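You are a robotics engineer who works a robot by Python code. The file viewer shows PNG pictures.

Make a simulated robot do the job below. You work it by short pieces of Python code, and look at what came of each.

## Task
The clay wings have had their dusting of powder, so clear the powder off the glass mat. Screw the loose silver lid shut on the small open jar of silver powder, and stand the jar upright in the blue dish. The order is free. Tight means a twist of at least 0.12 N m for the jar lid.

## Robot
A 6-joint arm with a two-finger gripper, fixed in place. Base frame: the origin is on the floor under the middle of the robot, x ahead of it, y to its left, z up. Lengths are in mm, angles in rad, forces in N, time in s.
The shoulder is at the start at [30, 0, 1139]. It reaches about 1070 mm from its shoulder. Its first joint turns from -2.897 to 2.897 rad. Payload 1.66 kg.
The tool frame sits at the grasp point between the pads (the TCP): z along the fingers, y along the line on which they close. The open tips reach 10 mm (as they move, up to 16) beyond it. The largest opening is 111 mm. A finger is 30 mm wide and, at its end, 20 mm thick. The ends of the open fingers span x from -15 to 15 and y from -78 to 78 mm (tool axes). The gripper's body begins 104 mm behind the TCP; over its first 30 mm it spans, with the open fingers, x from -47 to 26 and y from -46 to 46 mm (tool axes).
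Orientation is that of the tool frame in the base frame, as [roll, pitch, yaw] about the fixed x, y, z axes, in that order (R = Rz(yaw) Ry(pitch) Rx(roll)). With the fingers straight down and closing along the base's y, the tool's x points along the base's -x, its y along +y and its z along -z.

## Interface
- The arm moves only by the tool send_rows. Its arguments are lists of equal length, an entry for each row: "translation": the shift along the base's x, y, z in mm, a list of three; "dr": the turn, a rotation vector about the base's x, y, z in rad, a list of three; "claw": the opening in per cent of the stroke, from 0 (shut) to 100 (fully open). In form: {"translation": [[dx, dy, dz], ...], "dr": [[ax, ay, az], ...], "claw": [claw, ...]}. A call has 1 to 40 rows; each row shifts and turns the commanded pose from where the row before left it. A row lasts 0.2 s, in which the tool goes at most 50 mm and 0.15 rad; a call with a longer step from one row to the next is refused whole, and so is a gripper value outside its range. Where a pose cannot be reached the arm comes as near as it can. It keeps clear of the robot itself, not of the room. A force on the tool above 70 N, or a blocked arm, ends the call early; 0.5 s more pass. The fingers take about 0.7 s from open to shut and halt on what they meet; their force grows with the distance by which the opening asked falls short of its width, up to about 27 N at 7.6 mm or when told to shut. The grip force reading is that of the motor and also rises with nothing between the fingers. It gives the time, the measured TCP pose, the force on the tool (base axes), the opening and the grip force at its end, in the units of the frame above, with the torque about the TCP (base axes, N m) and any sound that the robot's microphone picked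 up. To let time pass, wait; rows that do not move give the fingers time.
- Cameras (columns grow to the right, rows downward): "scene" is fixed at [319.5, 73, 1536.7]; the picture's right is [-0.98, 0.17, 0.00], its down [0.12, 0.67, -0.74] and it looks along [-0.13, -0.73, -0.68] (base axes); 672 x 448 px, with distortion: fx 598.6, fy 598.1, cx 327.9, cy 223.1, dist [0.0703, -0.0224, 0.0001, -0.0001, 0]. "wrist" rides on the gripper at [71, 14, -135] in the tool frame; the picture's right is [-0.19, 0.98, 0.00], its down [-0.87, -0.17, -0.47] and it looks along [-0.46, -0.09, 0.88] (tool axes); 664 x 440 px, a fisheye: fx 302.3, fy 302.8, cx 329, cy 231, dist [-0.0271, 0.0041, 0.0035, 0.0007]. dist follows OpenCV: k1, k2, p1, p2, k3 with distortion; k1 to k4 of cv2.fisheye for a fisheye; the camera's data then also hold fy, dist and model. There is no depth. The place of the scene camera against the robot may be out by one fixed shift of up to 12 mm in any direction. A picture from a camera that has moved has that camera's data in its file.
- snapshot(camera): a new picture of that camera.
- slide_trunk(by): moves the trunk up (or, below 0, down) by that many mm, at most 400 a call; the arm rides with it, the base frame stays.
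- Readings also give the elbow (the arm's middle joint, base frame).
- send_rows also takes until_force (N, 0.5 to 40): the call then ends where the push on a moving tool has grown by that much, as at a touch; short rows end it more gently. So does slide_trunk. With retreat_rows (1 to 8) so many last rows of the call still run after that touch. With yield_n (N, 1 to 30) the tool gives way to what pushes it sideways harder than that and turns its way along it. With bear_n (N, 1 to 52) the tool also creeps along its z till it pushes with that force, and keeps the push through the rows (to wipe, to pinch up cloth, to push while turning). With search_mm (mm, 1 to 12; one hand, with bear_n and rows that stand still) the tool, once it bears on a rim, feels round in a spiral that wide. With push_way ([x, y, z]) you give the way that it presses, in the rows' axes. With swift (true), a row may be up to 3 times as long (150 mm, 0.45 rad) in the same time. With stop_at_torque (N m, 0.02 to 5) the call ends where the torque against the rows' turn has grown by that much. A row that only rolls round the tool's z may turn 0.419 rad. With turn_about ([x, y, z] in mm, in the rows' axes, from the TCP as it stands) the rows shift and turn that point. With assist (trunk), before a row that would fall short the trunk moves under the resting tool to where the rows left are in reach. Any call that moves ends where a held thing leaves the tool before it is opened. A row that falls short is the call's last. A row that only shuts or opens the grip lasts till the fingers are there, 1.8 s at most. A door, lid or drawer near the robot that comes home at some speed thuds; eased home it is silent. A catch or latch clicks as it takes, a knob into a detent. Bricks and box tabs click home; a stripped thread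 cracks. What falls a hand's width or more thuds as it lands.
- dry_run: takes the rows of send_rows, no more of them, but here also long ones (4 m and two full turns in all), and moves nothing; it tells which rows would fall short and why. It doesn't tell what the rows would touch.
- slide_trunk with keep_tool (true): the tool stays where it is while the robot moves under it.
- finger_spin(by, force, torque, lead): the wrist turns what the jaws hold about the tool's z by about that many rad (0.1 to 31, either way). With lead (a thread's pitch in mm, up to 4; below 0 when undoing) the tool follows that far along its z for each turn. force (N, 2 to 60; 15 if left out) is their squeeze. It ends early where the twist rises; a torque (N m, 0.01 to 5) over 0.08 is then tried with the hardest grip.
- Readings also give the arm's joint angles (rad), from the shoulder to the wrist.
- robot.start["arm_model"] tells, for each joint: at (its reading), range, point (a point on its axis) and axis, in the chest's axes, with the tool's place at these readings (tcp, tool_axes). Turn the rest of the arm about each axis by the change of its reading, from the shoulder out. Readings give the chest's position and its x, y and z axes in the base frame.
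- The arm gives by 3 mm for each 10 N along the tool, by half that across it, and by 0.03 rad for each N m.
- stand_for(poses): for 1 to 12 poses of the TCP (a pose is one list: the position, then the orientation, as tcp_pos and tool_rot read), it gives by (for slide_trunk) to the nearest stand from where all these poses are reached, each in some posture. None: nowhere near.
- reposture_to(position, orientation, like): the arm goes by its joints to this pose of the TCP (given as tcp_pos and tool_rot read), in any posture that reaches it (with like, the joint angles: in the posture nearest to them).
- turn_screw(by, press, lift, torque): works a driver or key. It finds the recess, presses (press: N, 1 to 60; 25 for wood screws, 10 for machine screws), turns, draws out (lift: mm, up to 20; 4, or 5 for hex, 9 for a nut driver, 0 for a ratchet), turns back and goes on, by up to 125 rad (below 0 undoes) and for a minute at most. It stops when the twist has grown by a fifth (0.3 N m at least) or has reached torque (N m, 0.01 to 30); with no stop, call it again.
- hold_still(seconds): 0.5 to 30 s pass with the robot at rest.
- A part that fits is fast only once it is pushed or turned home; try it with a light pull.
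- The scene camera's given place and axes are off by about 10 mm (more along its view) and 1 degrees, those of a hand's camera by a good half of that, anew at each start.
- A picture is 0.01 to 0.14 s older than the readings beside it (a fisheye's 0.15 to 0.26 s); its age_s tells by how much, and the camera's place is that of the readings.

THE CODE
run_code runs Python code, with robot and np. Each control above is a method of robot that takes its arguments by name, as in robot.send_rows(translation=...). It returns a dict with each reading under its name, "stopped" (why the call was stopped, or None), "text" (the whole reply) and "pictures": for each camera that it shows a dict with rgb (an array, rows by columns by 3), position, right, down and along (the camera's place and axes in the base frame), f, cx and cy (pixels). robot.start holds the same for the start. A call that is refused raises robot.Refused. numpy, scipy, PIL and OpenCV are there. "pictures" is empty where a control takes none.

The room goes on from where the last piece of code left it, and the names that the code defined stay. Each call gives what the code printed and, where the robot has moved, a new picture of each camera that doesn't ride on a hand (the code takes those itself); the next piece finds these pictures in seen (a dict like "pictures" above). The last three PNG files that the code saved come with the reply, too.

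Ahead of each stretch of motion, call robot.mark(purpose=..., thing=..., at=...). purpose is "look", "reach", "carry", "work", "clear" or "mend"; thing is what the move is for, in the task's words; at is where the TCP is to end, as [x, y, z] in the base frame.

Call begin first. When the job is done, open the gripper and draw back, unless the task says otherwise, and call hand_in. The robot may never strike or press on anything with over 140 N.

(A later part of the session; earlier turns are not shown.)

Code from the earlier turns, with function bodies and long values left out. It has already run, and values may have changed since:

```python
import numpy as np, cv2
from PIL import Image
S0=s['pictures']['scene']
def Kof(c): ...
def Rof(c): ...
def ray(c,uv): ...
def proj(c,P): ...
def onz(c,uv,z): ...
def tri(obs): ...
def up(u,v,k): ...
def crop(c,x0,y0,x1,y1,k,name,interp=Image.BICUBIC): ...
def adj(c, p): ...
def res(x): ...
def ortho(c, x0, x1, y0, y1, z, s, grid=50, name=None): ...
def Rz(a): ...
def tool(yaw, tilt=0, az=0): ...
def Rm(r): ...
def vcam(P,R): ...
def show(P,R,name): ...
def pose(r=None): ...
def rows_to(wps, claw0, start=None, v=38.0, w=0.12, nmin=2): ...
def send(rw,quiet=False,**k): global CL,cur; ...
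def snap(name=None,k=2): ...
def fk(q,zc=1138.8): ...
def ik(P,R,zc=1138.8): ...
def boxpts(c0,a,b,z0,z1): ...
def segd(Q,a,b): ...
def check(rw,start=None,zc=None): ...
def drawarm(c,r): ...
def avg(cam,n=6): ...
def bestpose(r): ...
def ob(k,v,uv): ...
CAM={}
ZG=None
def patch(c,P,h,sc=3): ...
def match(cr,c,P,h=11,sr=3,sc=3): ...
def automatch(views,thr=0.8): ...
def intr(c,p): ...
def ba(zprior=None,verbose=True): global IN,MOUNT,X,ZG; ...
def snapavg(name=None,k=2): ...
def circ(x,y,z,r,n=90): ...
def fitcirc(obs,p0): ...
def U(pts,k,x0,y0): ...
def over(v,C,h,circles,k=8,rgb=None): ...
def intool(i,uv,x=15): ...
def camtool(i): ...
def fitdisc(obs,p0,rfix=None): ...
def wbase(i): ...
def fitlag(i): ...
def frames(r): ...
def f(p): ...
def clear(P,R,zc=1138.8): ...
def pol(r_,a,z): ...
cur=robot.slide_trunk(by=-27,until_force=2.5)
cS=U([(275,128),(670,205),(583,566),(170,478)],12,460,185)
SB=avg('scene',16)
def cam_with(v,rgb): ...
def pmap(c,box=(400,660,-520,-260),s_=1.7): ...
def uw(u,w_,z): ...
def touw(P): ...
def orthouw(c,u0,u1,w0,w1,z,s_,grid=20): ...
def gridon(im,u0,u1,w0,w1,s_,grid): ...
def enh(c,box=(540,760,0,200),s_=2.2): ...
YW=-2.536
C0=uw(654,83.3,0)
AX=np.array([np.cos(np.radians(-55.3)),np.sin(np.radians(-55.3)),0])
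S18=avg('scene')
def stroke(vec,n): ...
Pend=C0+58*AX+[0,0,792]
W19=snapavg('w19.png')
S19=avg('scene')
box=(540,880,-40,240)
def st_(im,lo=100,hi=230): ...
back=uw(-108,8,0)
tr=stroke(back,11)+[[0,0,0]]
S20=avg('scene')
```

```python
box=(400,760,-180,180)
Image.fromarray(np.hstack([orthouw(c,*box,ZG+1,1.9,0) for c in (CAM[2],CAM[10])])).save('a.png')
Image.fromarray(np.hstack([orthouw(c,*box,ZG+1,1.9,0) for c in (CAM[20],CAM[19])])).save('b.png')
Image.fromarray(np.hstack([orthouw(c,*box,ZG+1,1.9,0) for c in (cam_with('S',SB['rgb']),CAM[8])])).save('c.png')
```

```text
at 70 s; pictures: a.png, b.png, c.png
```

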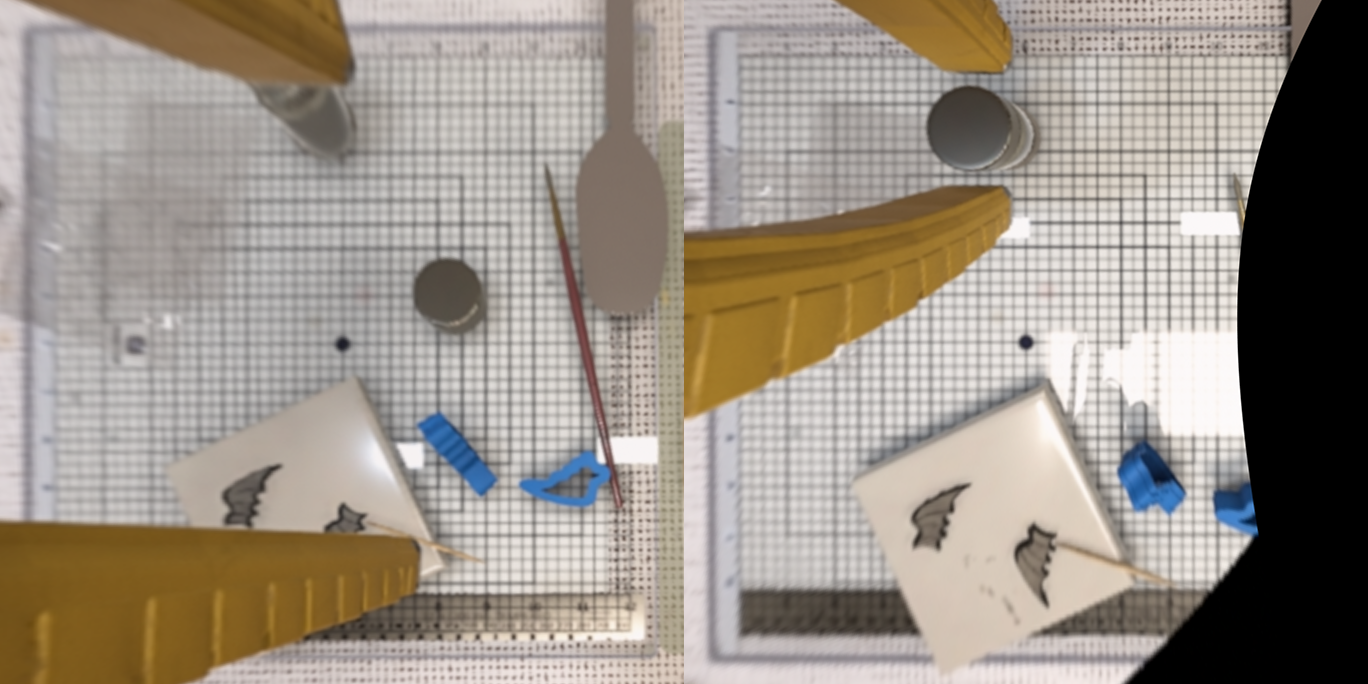

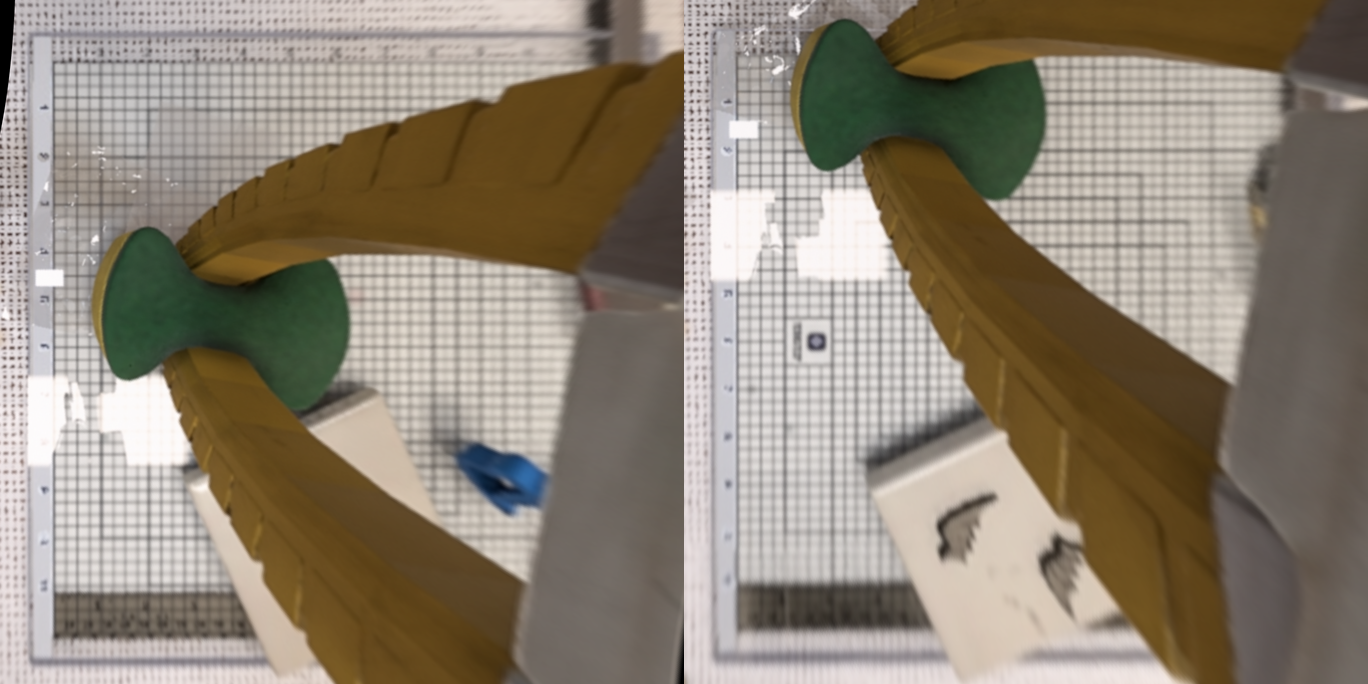

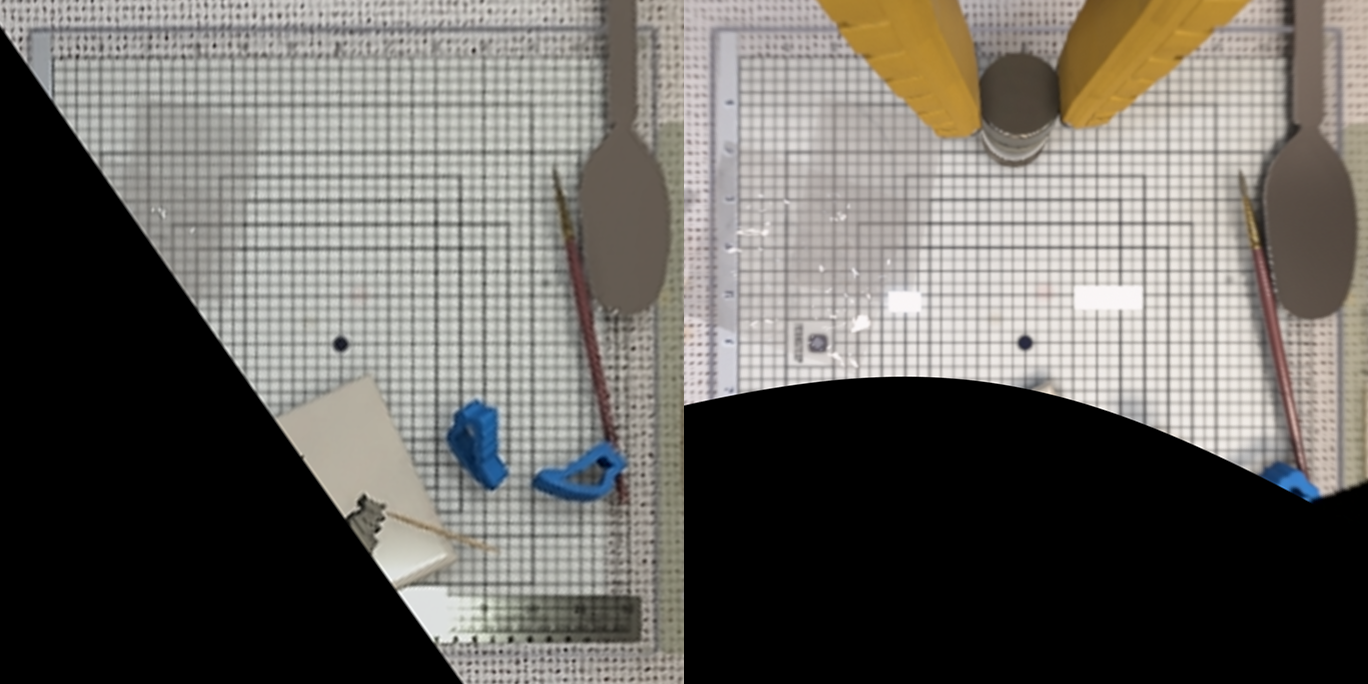

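```python
P,R=bestpose(cur);st=(P-[0,0,2.5],tool(YW))
robot.mark(purpose='carry',thing='the sponge',at=[-132.6,-741.5,789])
wps=[(P+[0,0,30],tool(YW),5),(pol(584,-45,827),tool(YW),5),(pol(578,-58,834),tool(YW),5),(pol(585,-76,833),tool(-2.38),5),(pol(660,-94,828),tool(-2.2),5),([-132.6,-741.5,804],tool(-2.093),5)]
rw=rows_to(wps,5,start=st,v=34);print(len(rw['claw']),check(rw,st),robot.dry_run(**rw)['text']);print((np.cumsum(rw['translation'],0)+st[0])[:4])
send(rw);print(bestpose(cur)[0])
W21=snapavg('w21.png');S21=avg('scene',12);crop(S21,440,160,560,270,9,'a.png')
Image.fromarray(np.hstack([enh(cam_with('S',SB['rgb'])),enh(cam_with('S',S21['rgb']))])).save('b.png')
```

```text
24 [[111, 39], [105, 21], [78, 19], [55, 41], [43, 69], [45, 100], [54, 133], [54, 165], [54, 195], [54, 222], [55, 249], [55, 269], [58, 280], [71, 290], [93, 302], [118, 313], [135, 324], [155, 336], [177, 346], [202, 357], [220, 368], [223, 379], [219, 389], [218, 394]] every row is in reach
[[ 484.516 -368.942  797.804]
 [ 482.669 -371.053  816.484]
 [ 458.357 -397.715  824.688]
 [ 431.555 -422.886  828.384]]
time_s: 75.9
tcp_pos: [-132.3, -740.8, 805.6]
tool_rot: [3.141, -0.001, 1.051]
wrist_force: [-0.1, -0.1, 1.5]
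torque: [-0.02, -0.01, 0.02]
opening: 0.1
gripper_force: 23.4
joint angles: [1.785, 1.272, 0.0, 2.086, 0.0, 1.571, 0.304]
elbow: [-45.4, -350.1, 1225.1]
joints allow a turn about the tool's z of: [2.618, -3.316]
trunk travel left (down, up): [-113.0, 477.0]
chest position: [0.2, -0.0, 1115.7]
chest axes: [[1.0, 0.0, 0.0001], [0.0, 1.0, -0.0001], [-0.0001, 0.0001, 1.0]]
[-131.652 -740.982  805.639]
at 76 s; pictures: scene, w21.png, a.png, b.png
```

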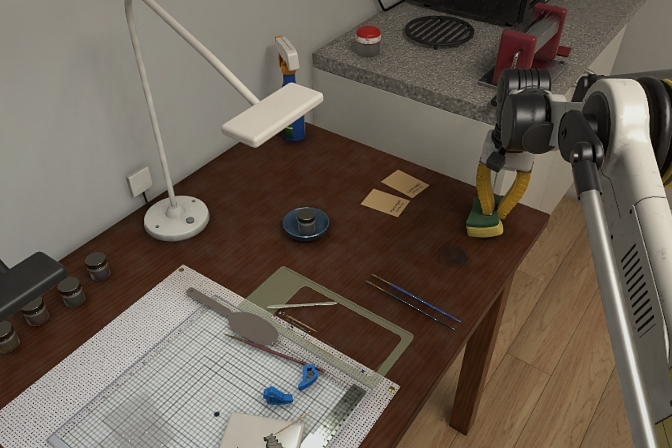

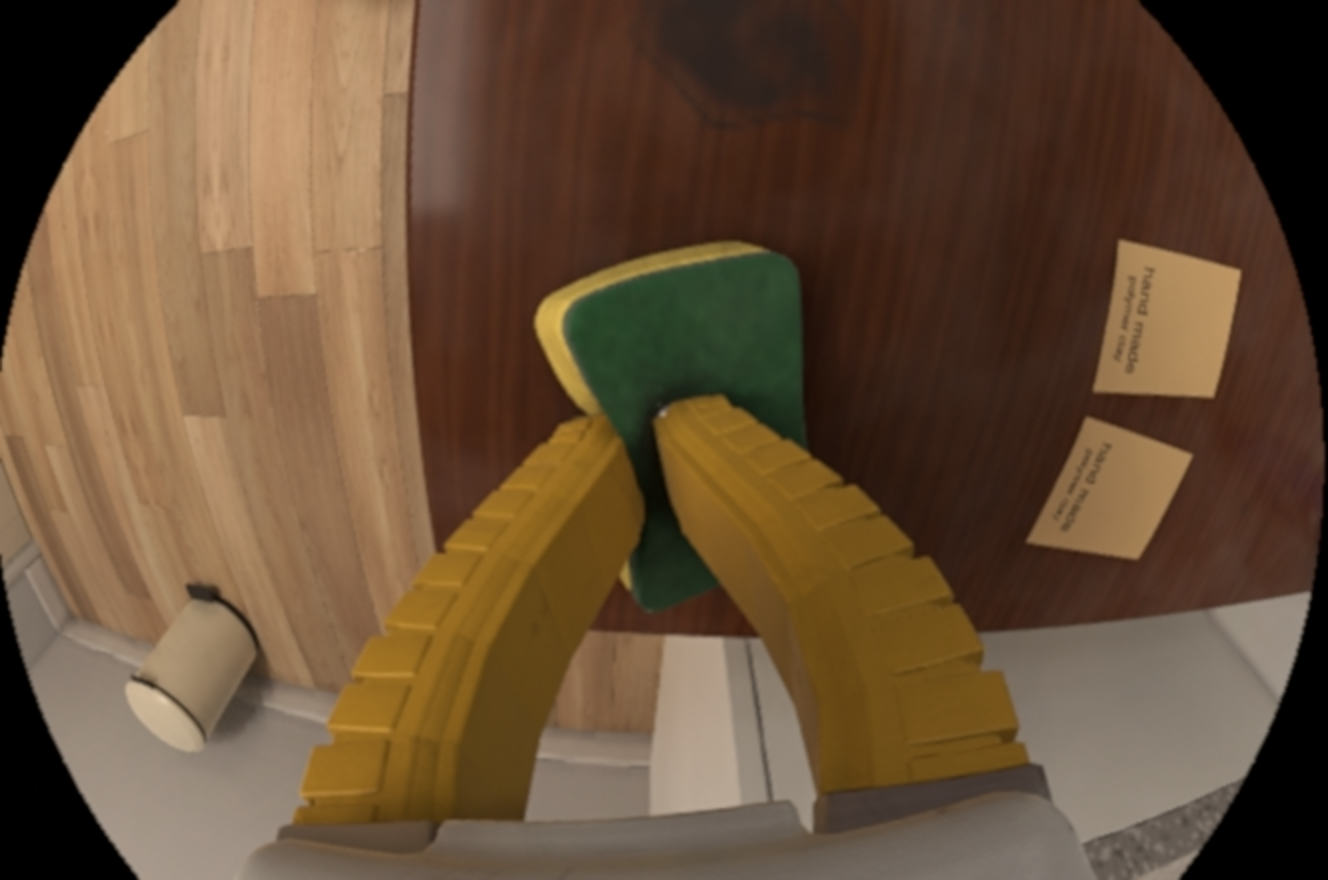

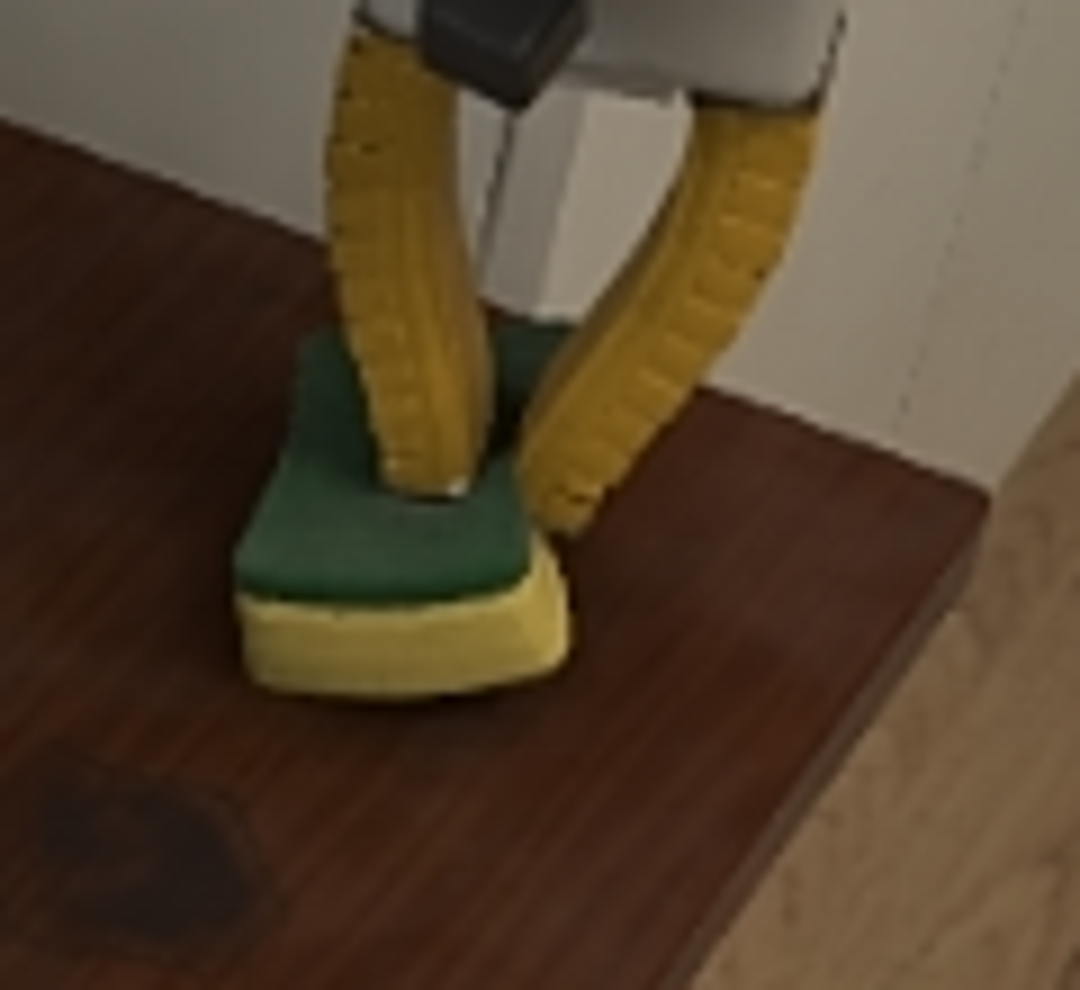

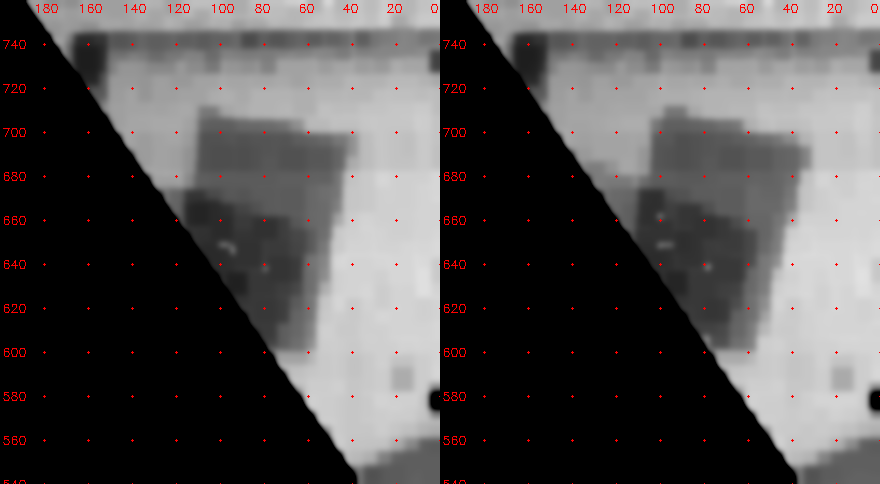

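```python
robot.mark(purpose='clear',thing='the sponge',at=[-100,-640,900])
send(dict(translation=[[0,0,0],[0,0,0],[0,0,6],[0,0,14],[4,12,24],[10,30,22],[10,32,16],[6,20,9],[2,6,3]],dr=[[0,0,0]]*9,claw=[16,30,40,50,62,75,88,100,100]))
W22=snapavg('w22.png');S22=avg('scene',12)
a=S0['rgb'].astype(float);b=S22['rgb'].astype(float);b2=b*a[:,:450].mean((0,1))/b[:,:450].mean((0,1))
df=np.clip(cv2.GaussianBlur(np.abs(cv2.GaussianBlur(a-b2,(0,0),.8)),(0,0),.5)*5,0,255).astype(np.uint8)
Image.fromarray(df).resize((1344,896)).save('a.png')
Image.fromarray(S22['rgb'][150:448,100:560]).resize((1380,894),Image.BICUBIC).save('b.png')
```

```text
time_s: 78.8
tcp_pos: [-99.8, -643.2, 898.6]
tool_rot: [3.134, 0.001, 1.052]
wrist_force: [-0.7, 0.2, 0.6]
torque: [-0.01, -0.02, -0.01]
opening: 110.6
gripper_force: 0.0
joint angles: [1.773, 0.857, 0.0, 2.232, 0.005, 1.567, 0.316]
elbow: [-29.3, -277.5, 1362.5]
joints allow a turn about the tool's z of: [2.618, -3.316]
trunk travel left (down, up): [-113.0, 477.0]
chest position: [0.3, -0.1, 1115.7]
chest axes: [[1.0, 0.0, 0.0], [0.0, 1.0, 0.0], [0.0, 0.0, 1.0]]
at 79 s; pictures: scene, w22.png, a.png, b.png
```

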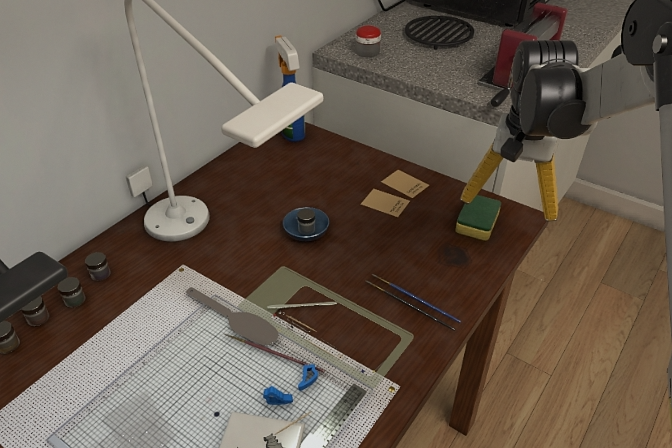

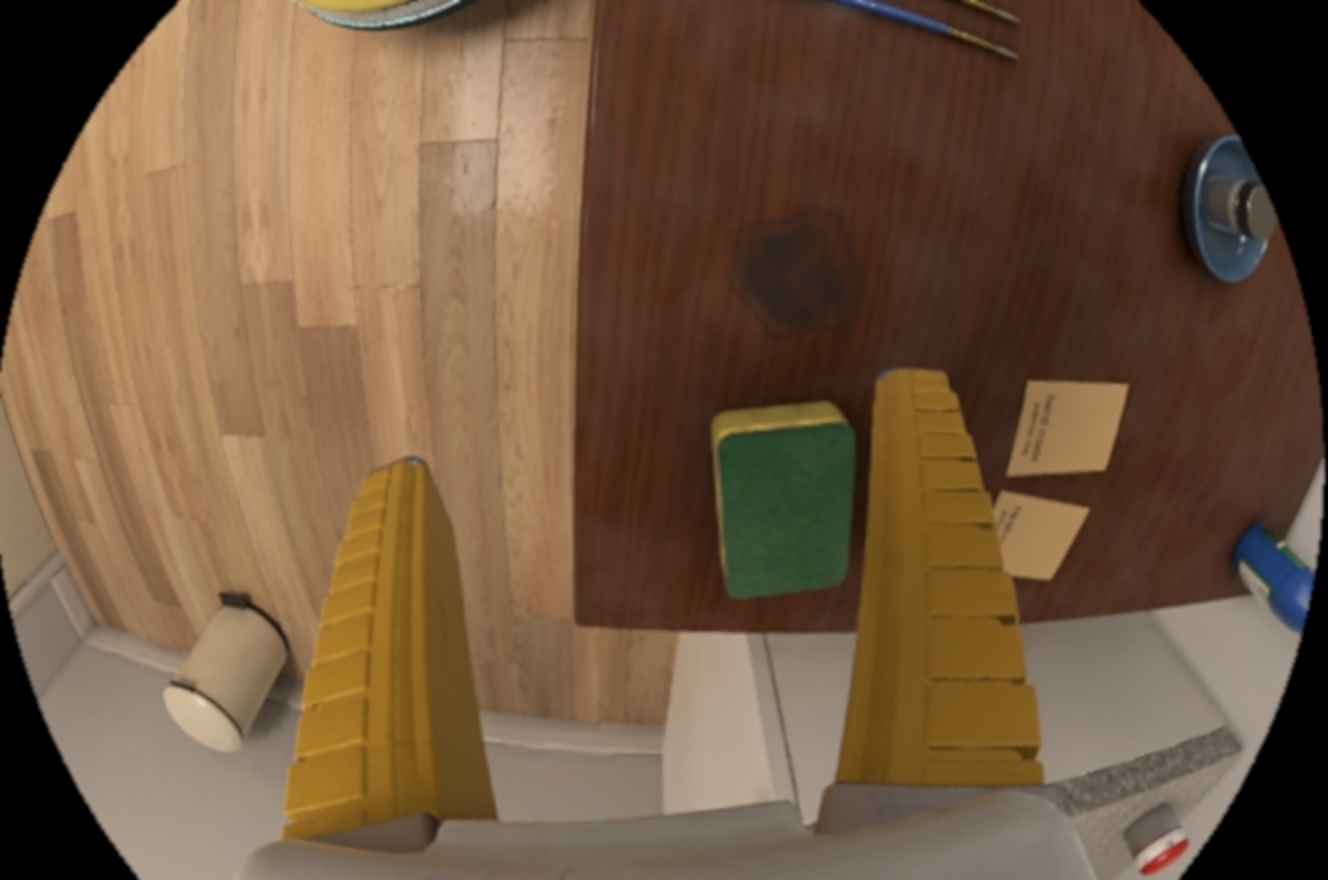

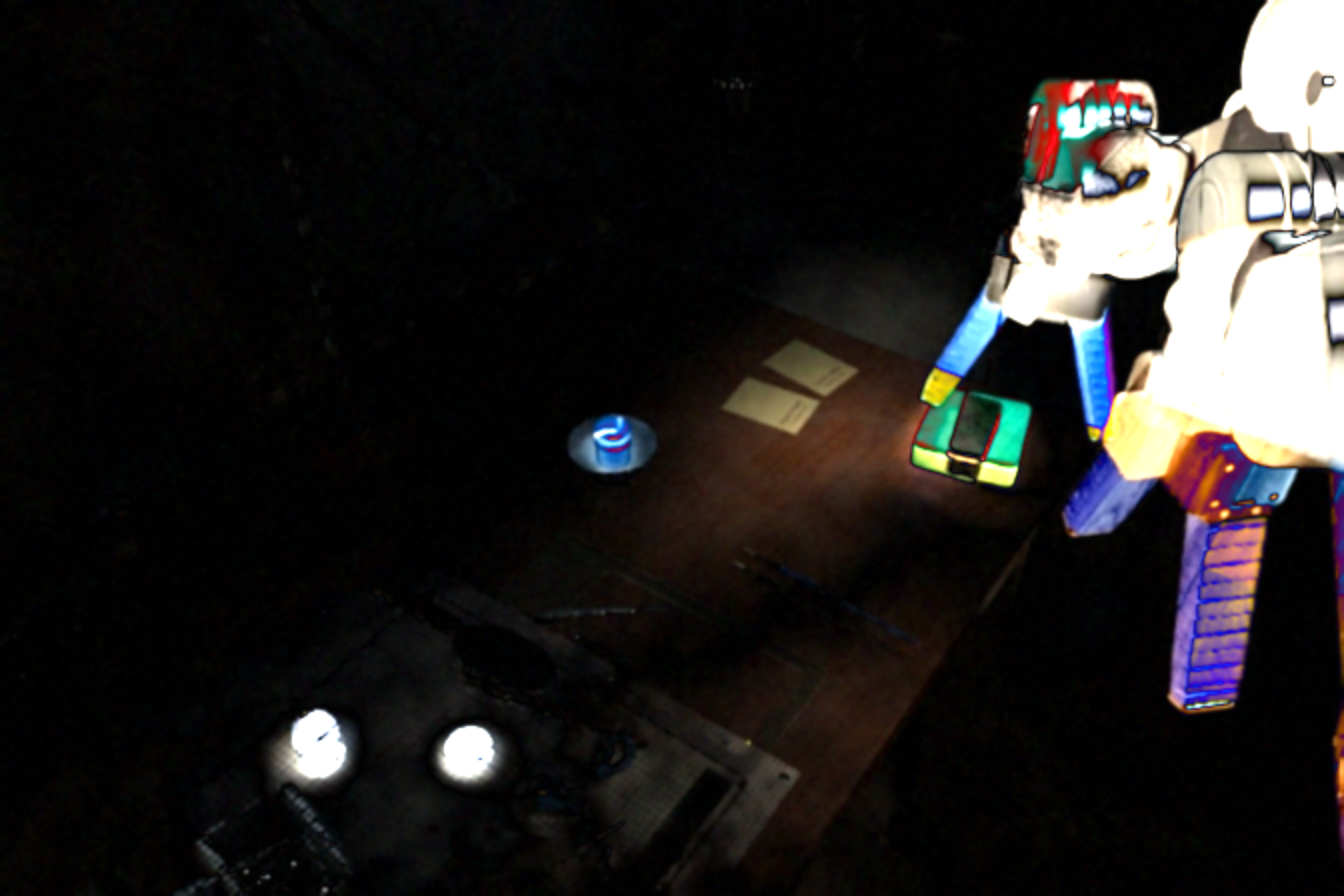

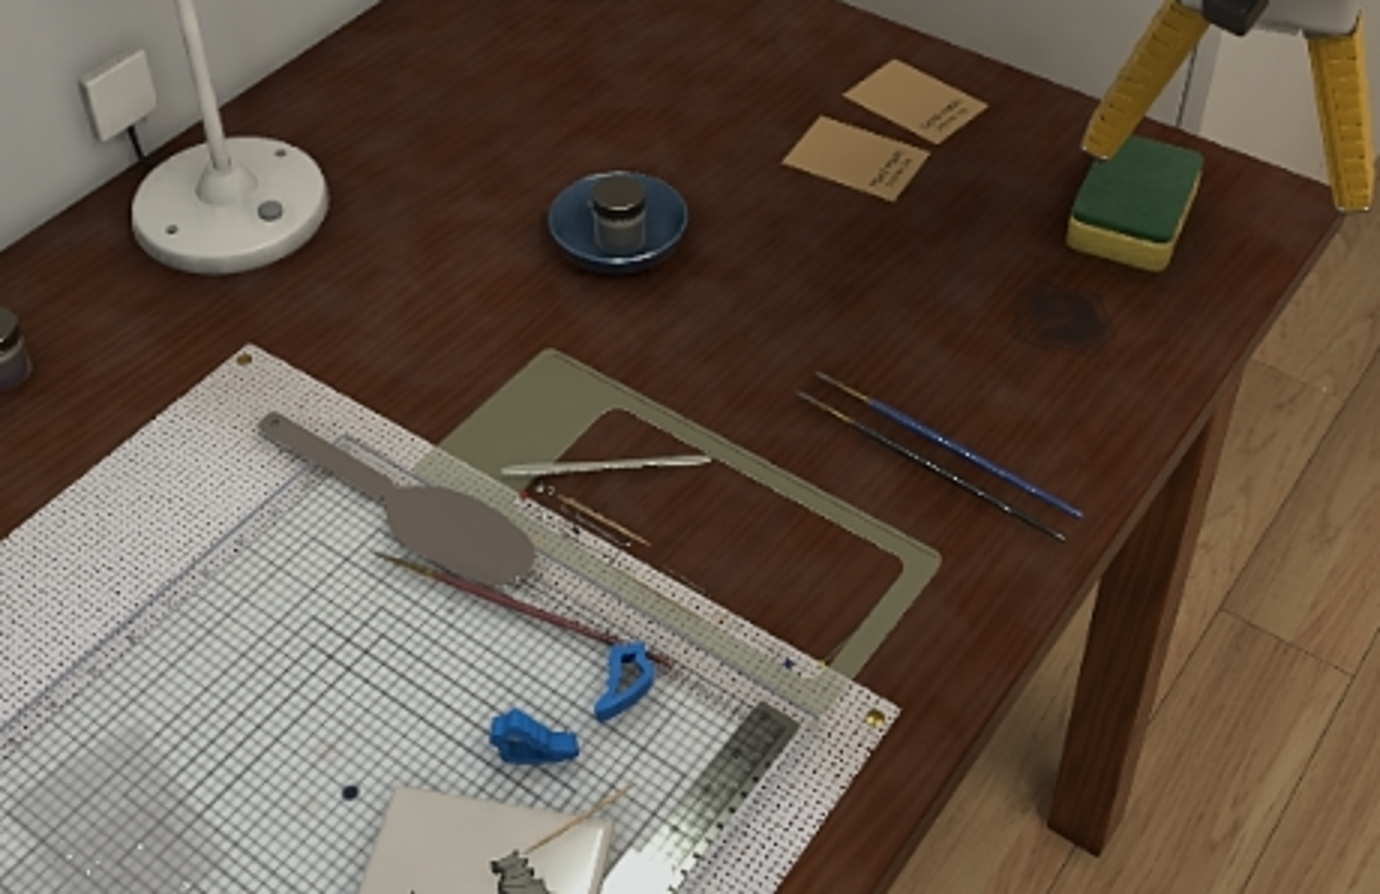

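```python
def rect(Q): d=(Q[3]-Q[0]+Q[2]-Q[1])/2;return Q.mean(0),np.degrees(np.arctan2(d[1],d[0]))
a=rect(onz(CAM['S'],cS,799.5));b=rect(onz(CAM['S'],U([(1112,133),(1206,153),(1170,238),(1070,208)],3,100,150),799.5))
c=rect(onz(CAM[22],U([(846,586),(727,601),(717,437),(856,421)],2,0,0),799.5))
print(a,b,c,np.linalg.norm(a[0]-b[0]),np.linalg.norm(a[0]-c[0]))
```

```text
(array([-133.176, -740.835,  799.5  ]), np.float64(60.20524228828162)) (array([-106.756, -752.944,  799.5  ]), np.float64(54.42704661661612)) (array([-104.743, -748.814,  799.5  ]), np.float64(55.63373457040635)) 29.0620465308357 29.531240616097996
at 79 s; pictures: none, as the robot has not moved
```

Request:
hand_in()

```text
Handed in.
```

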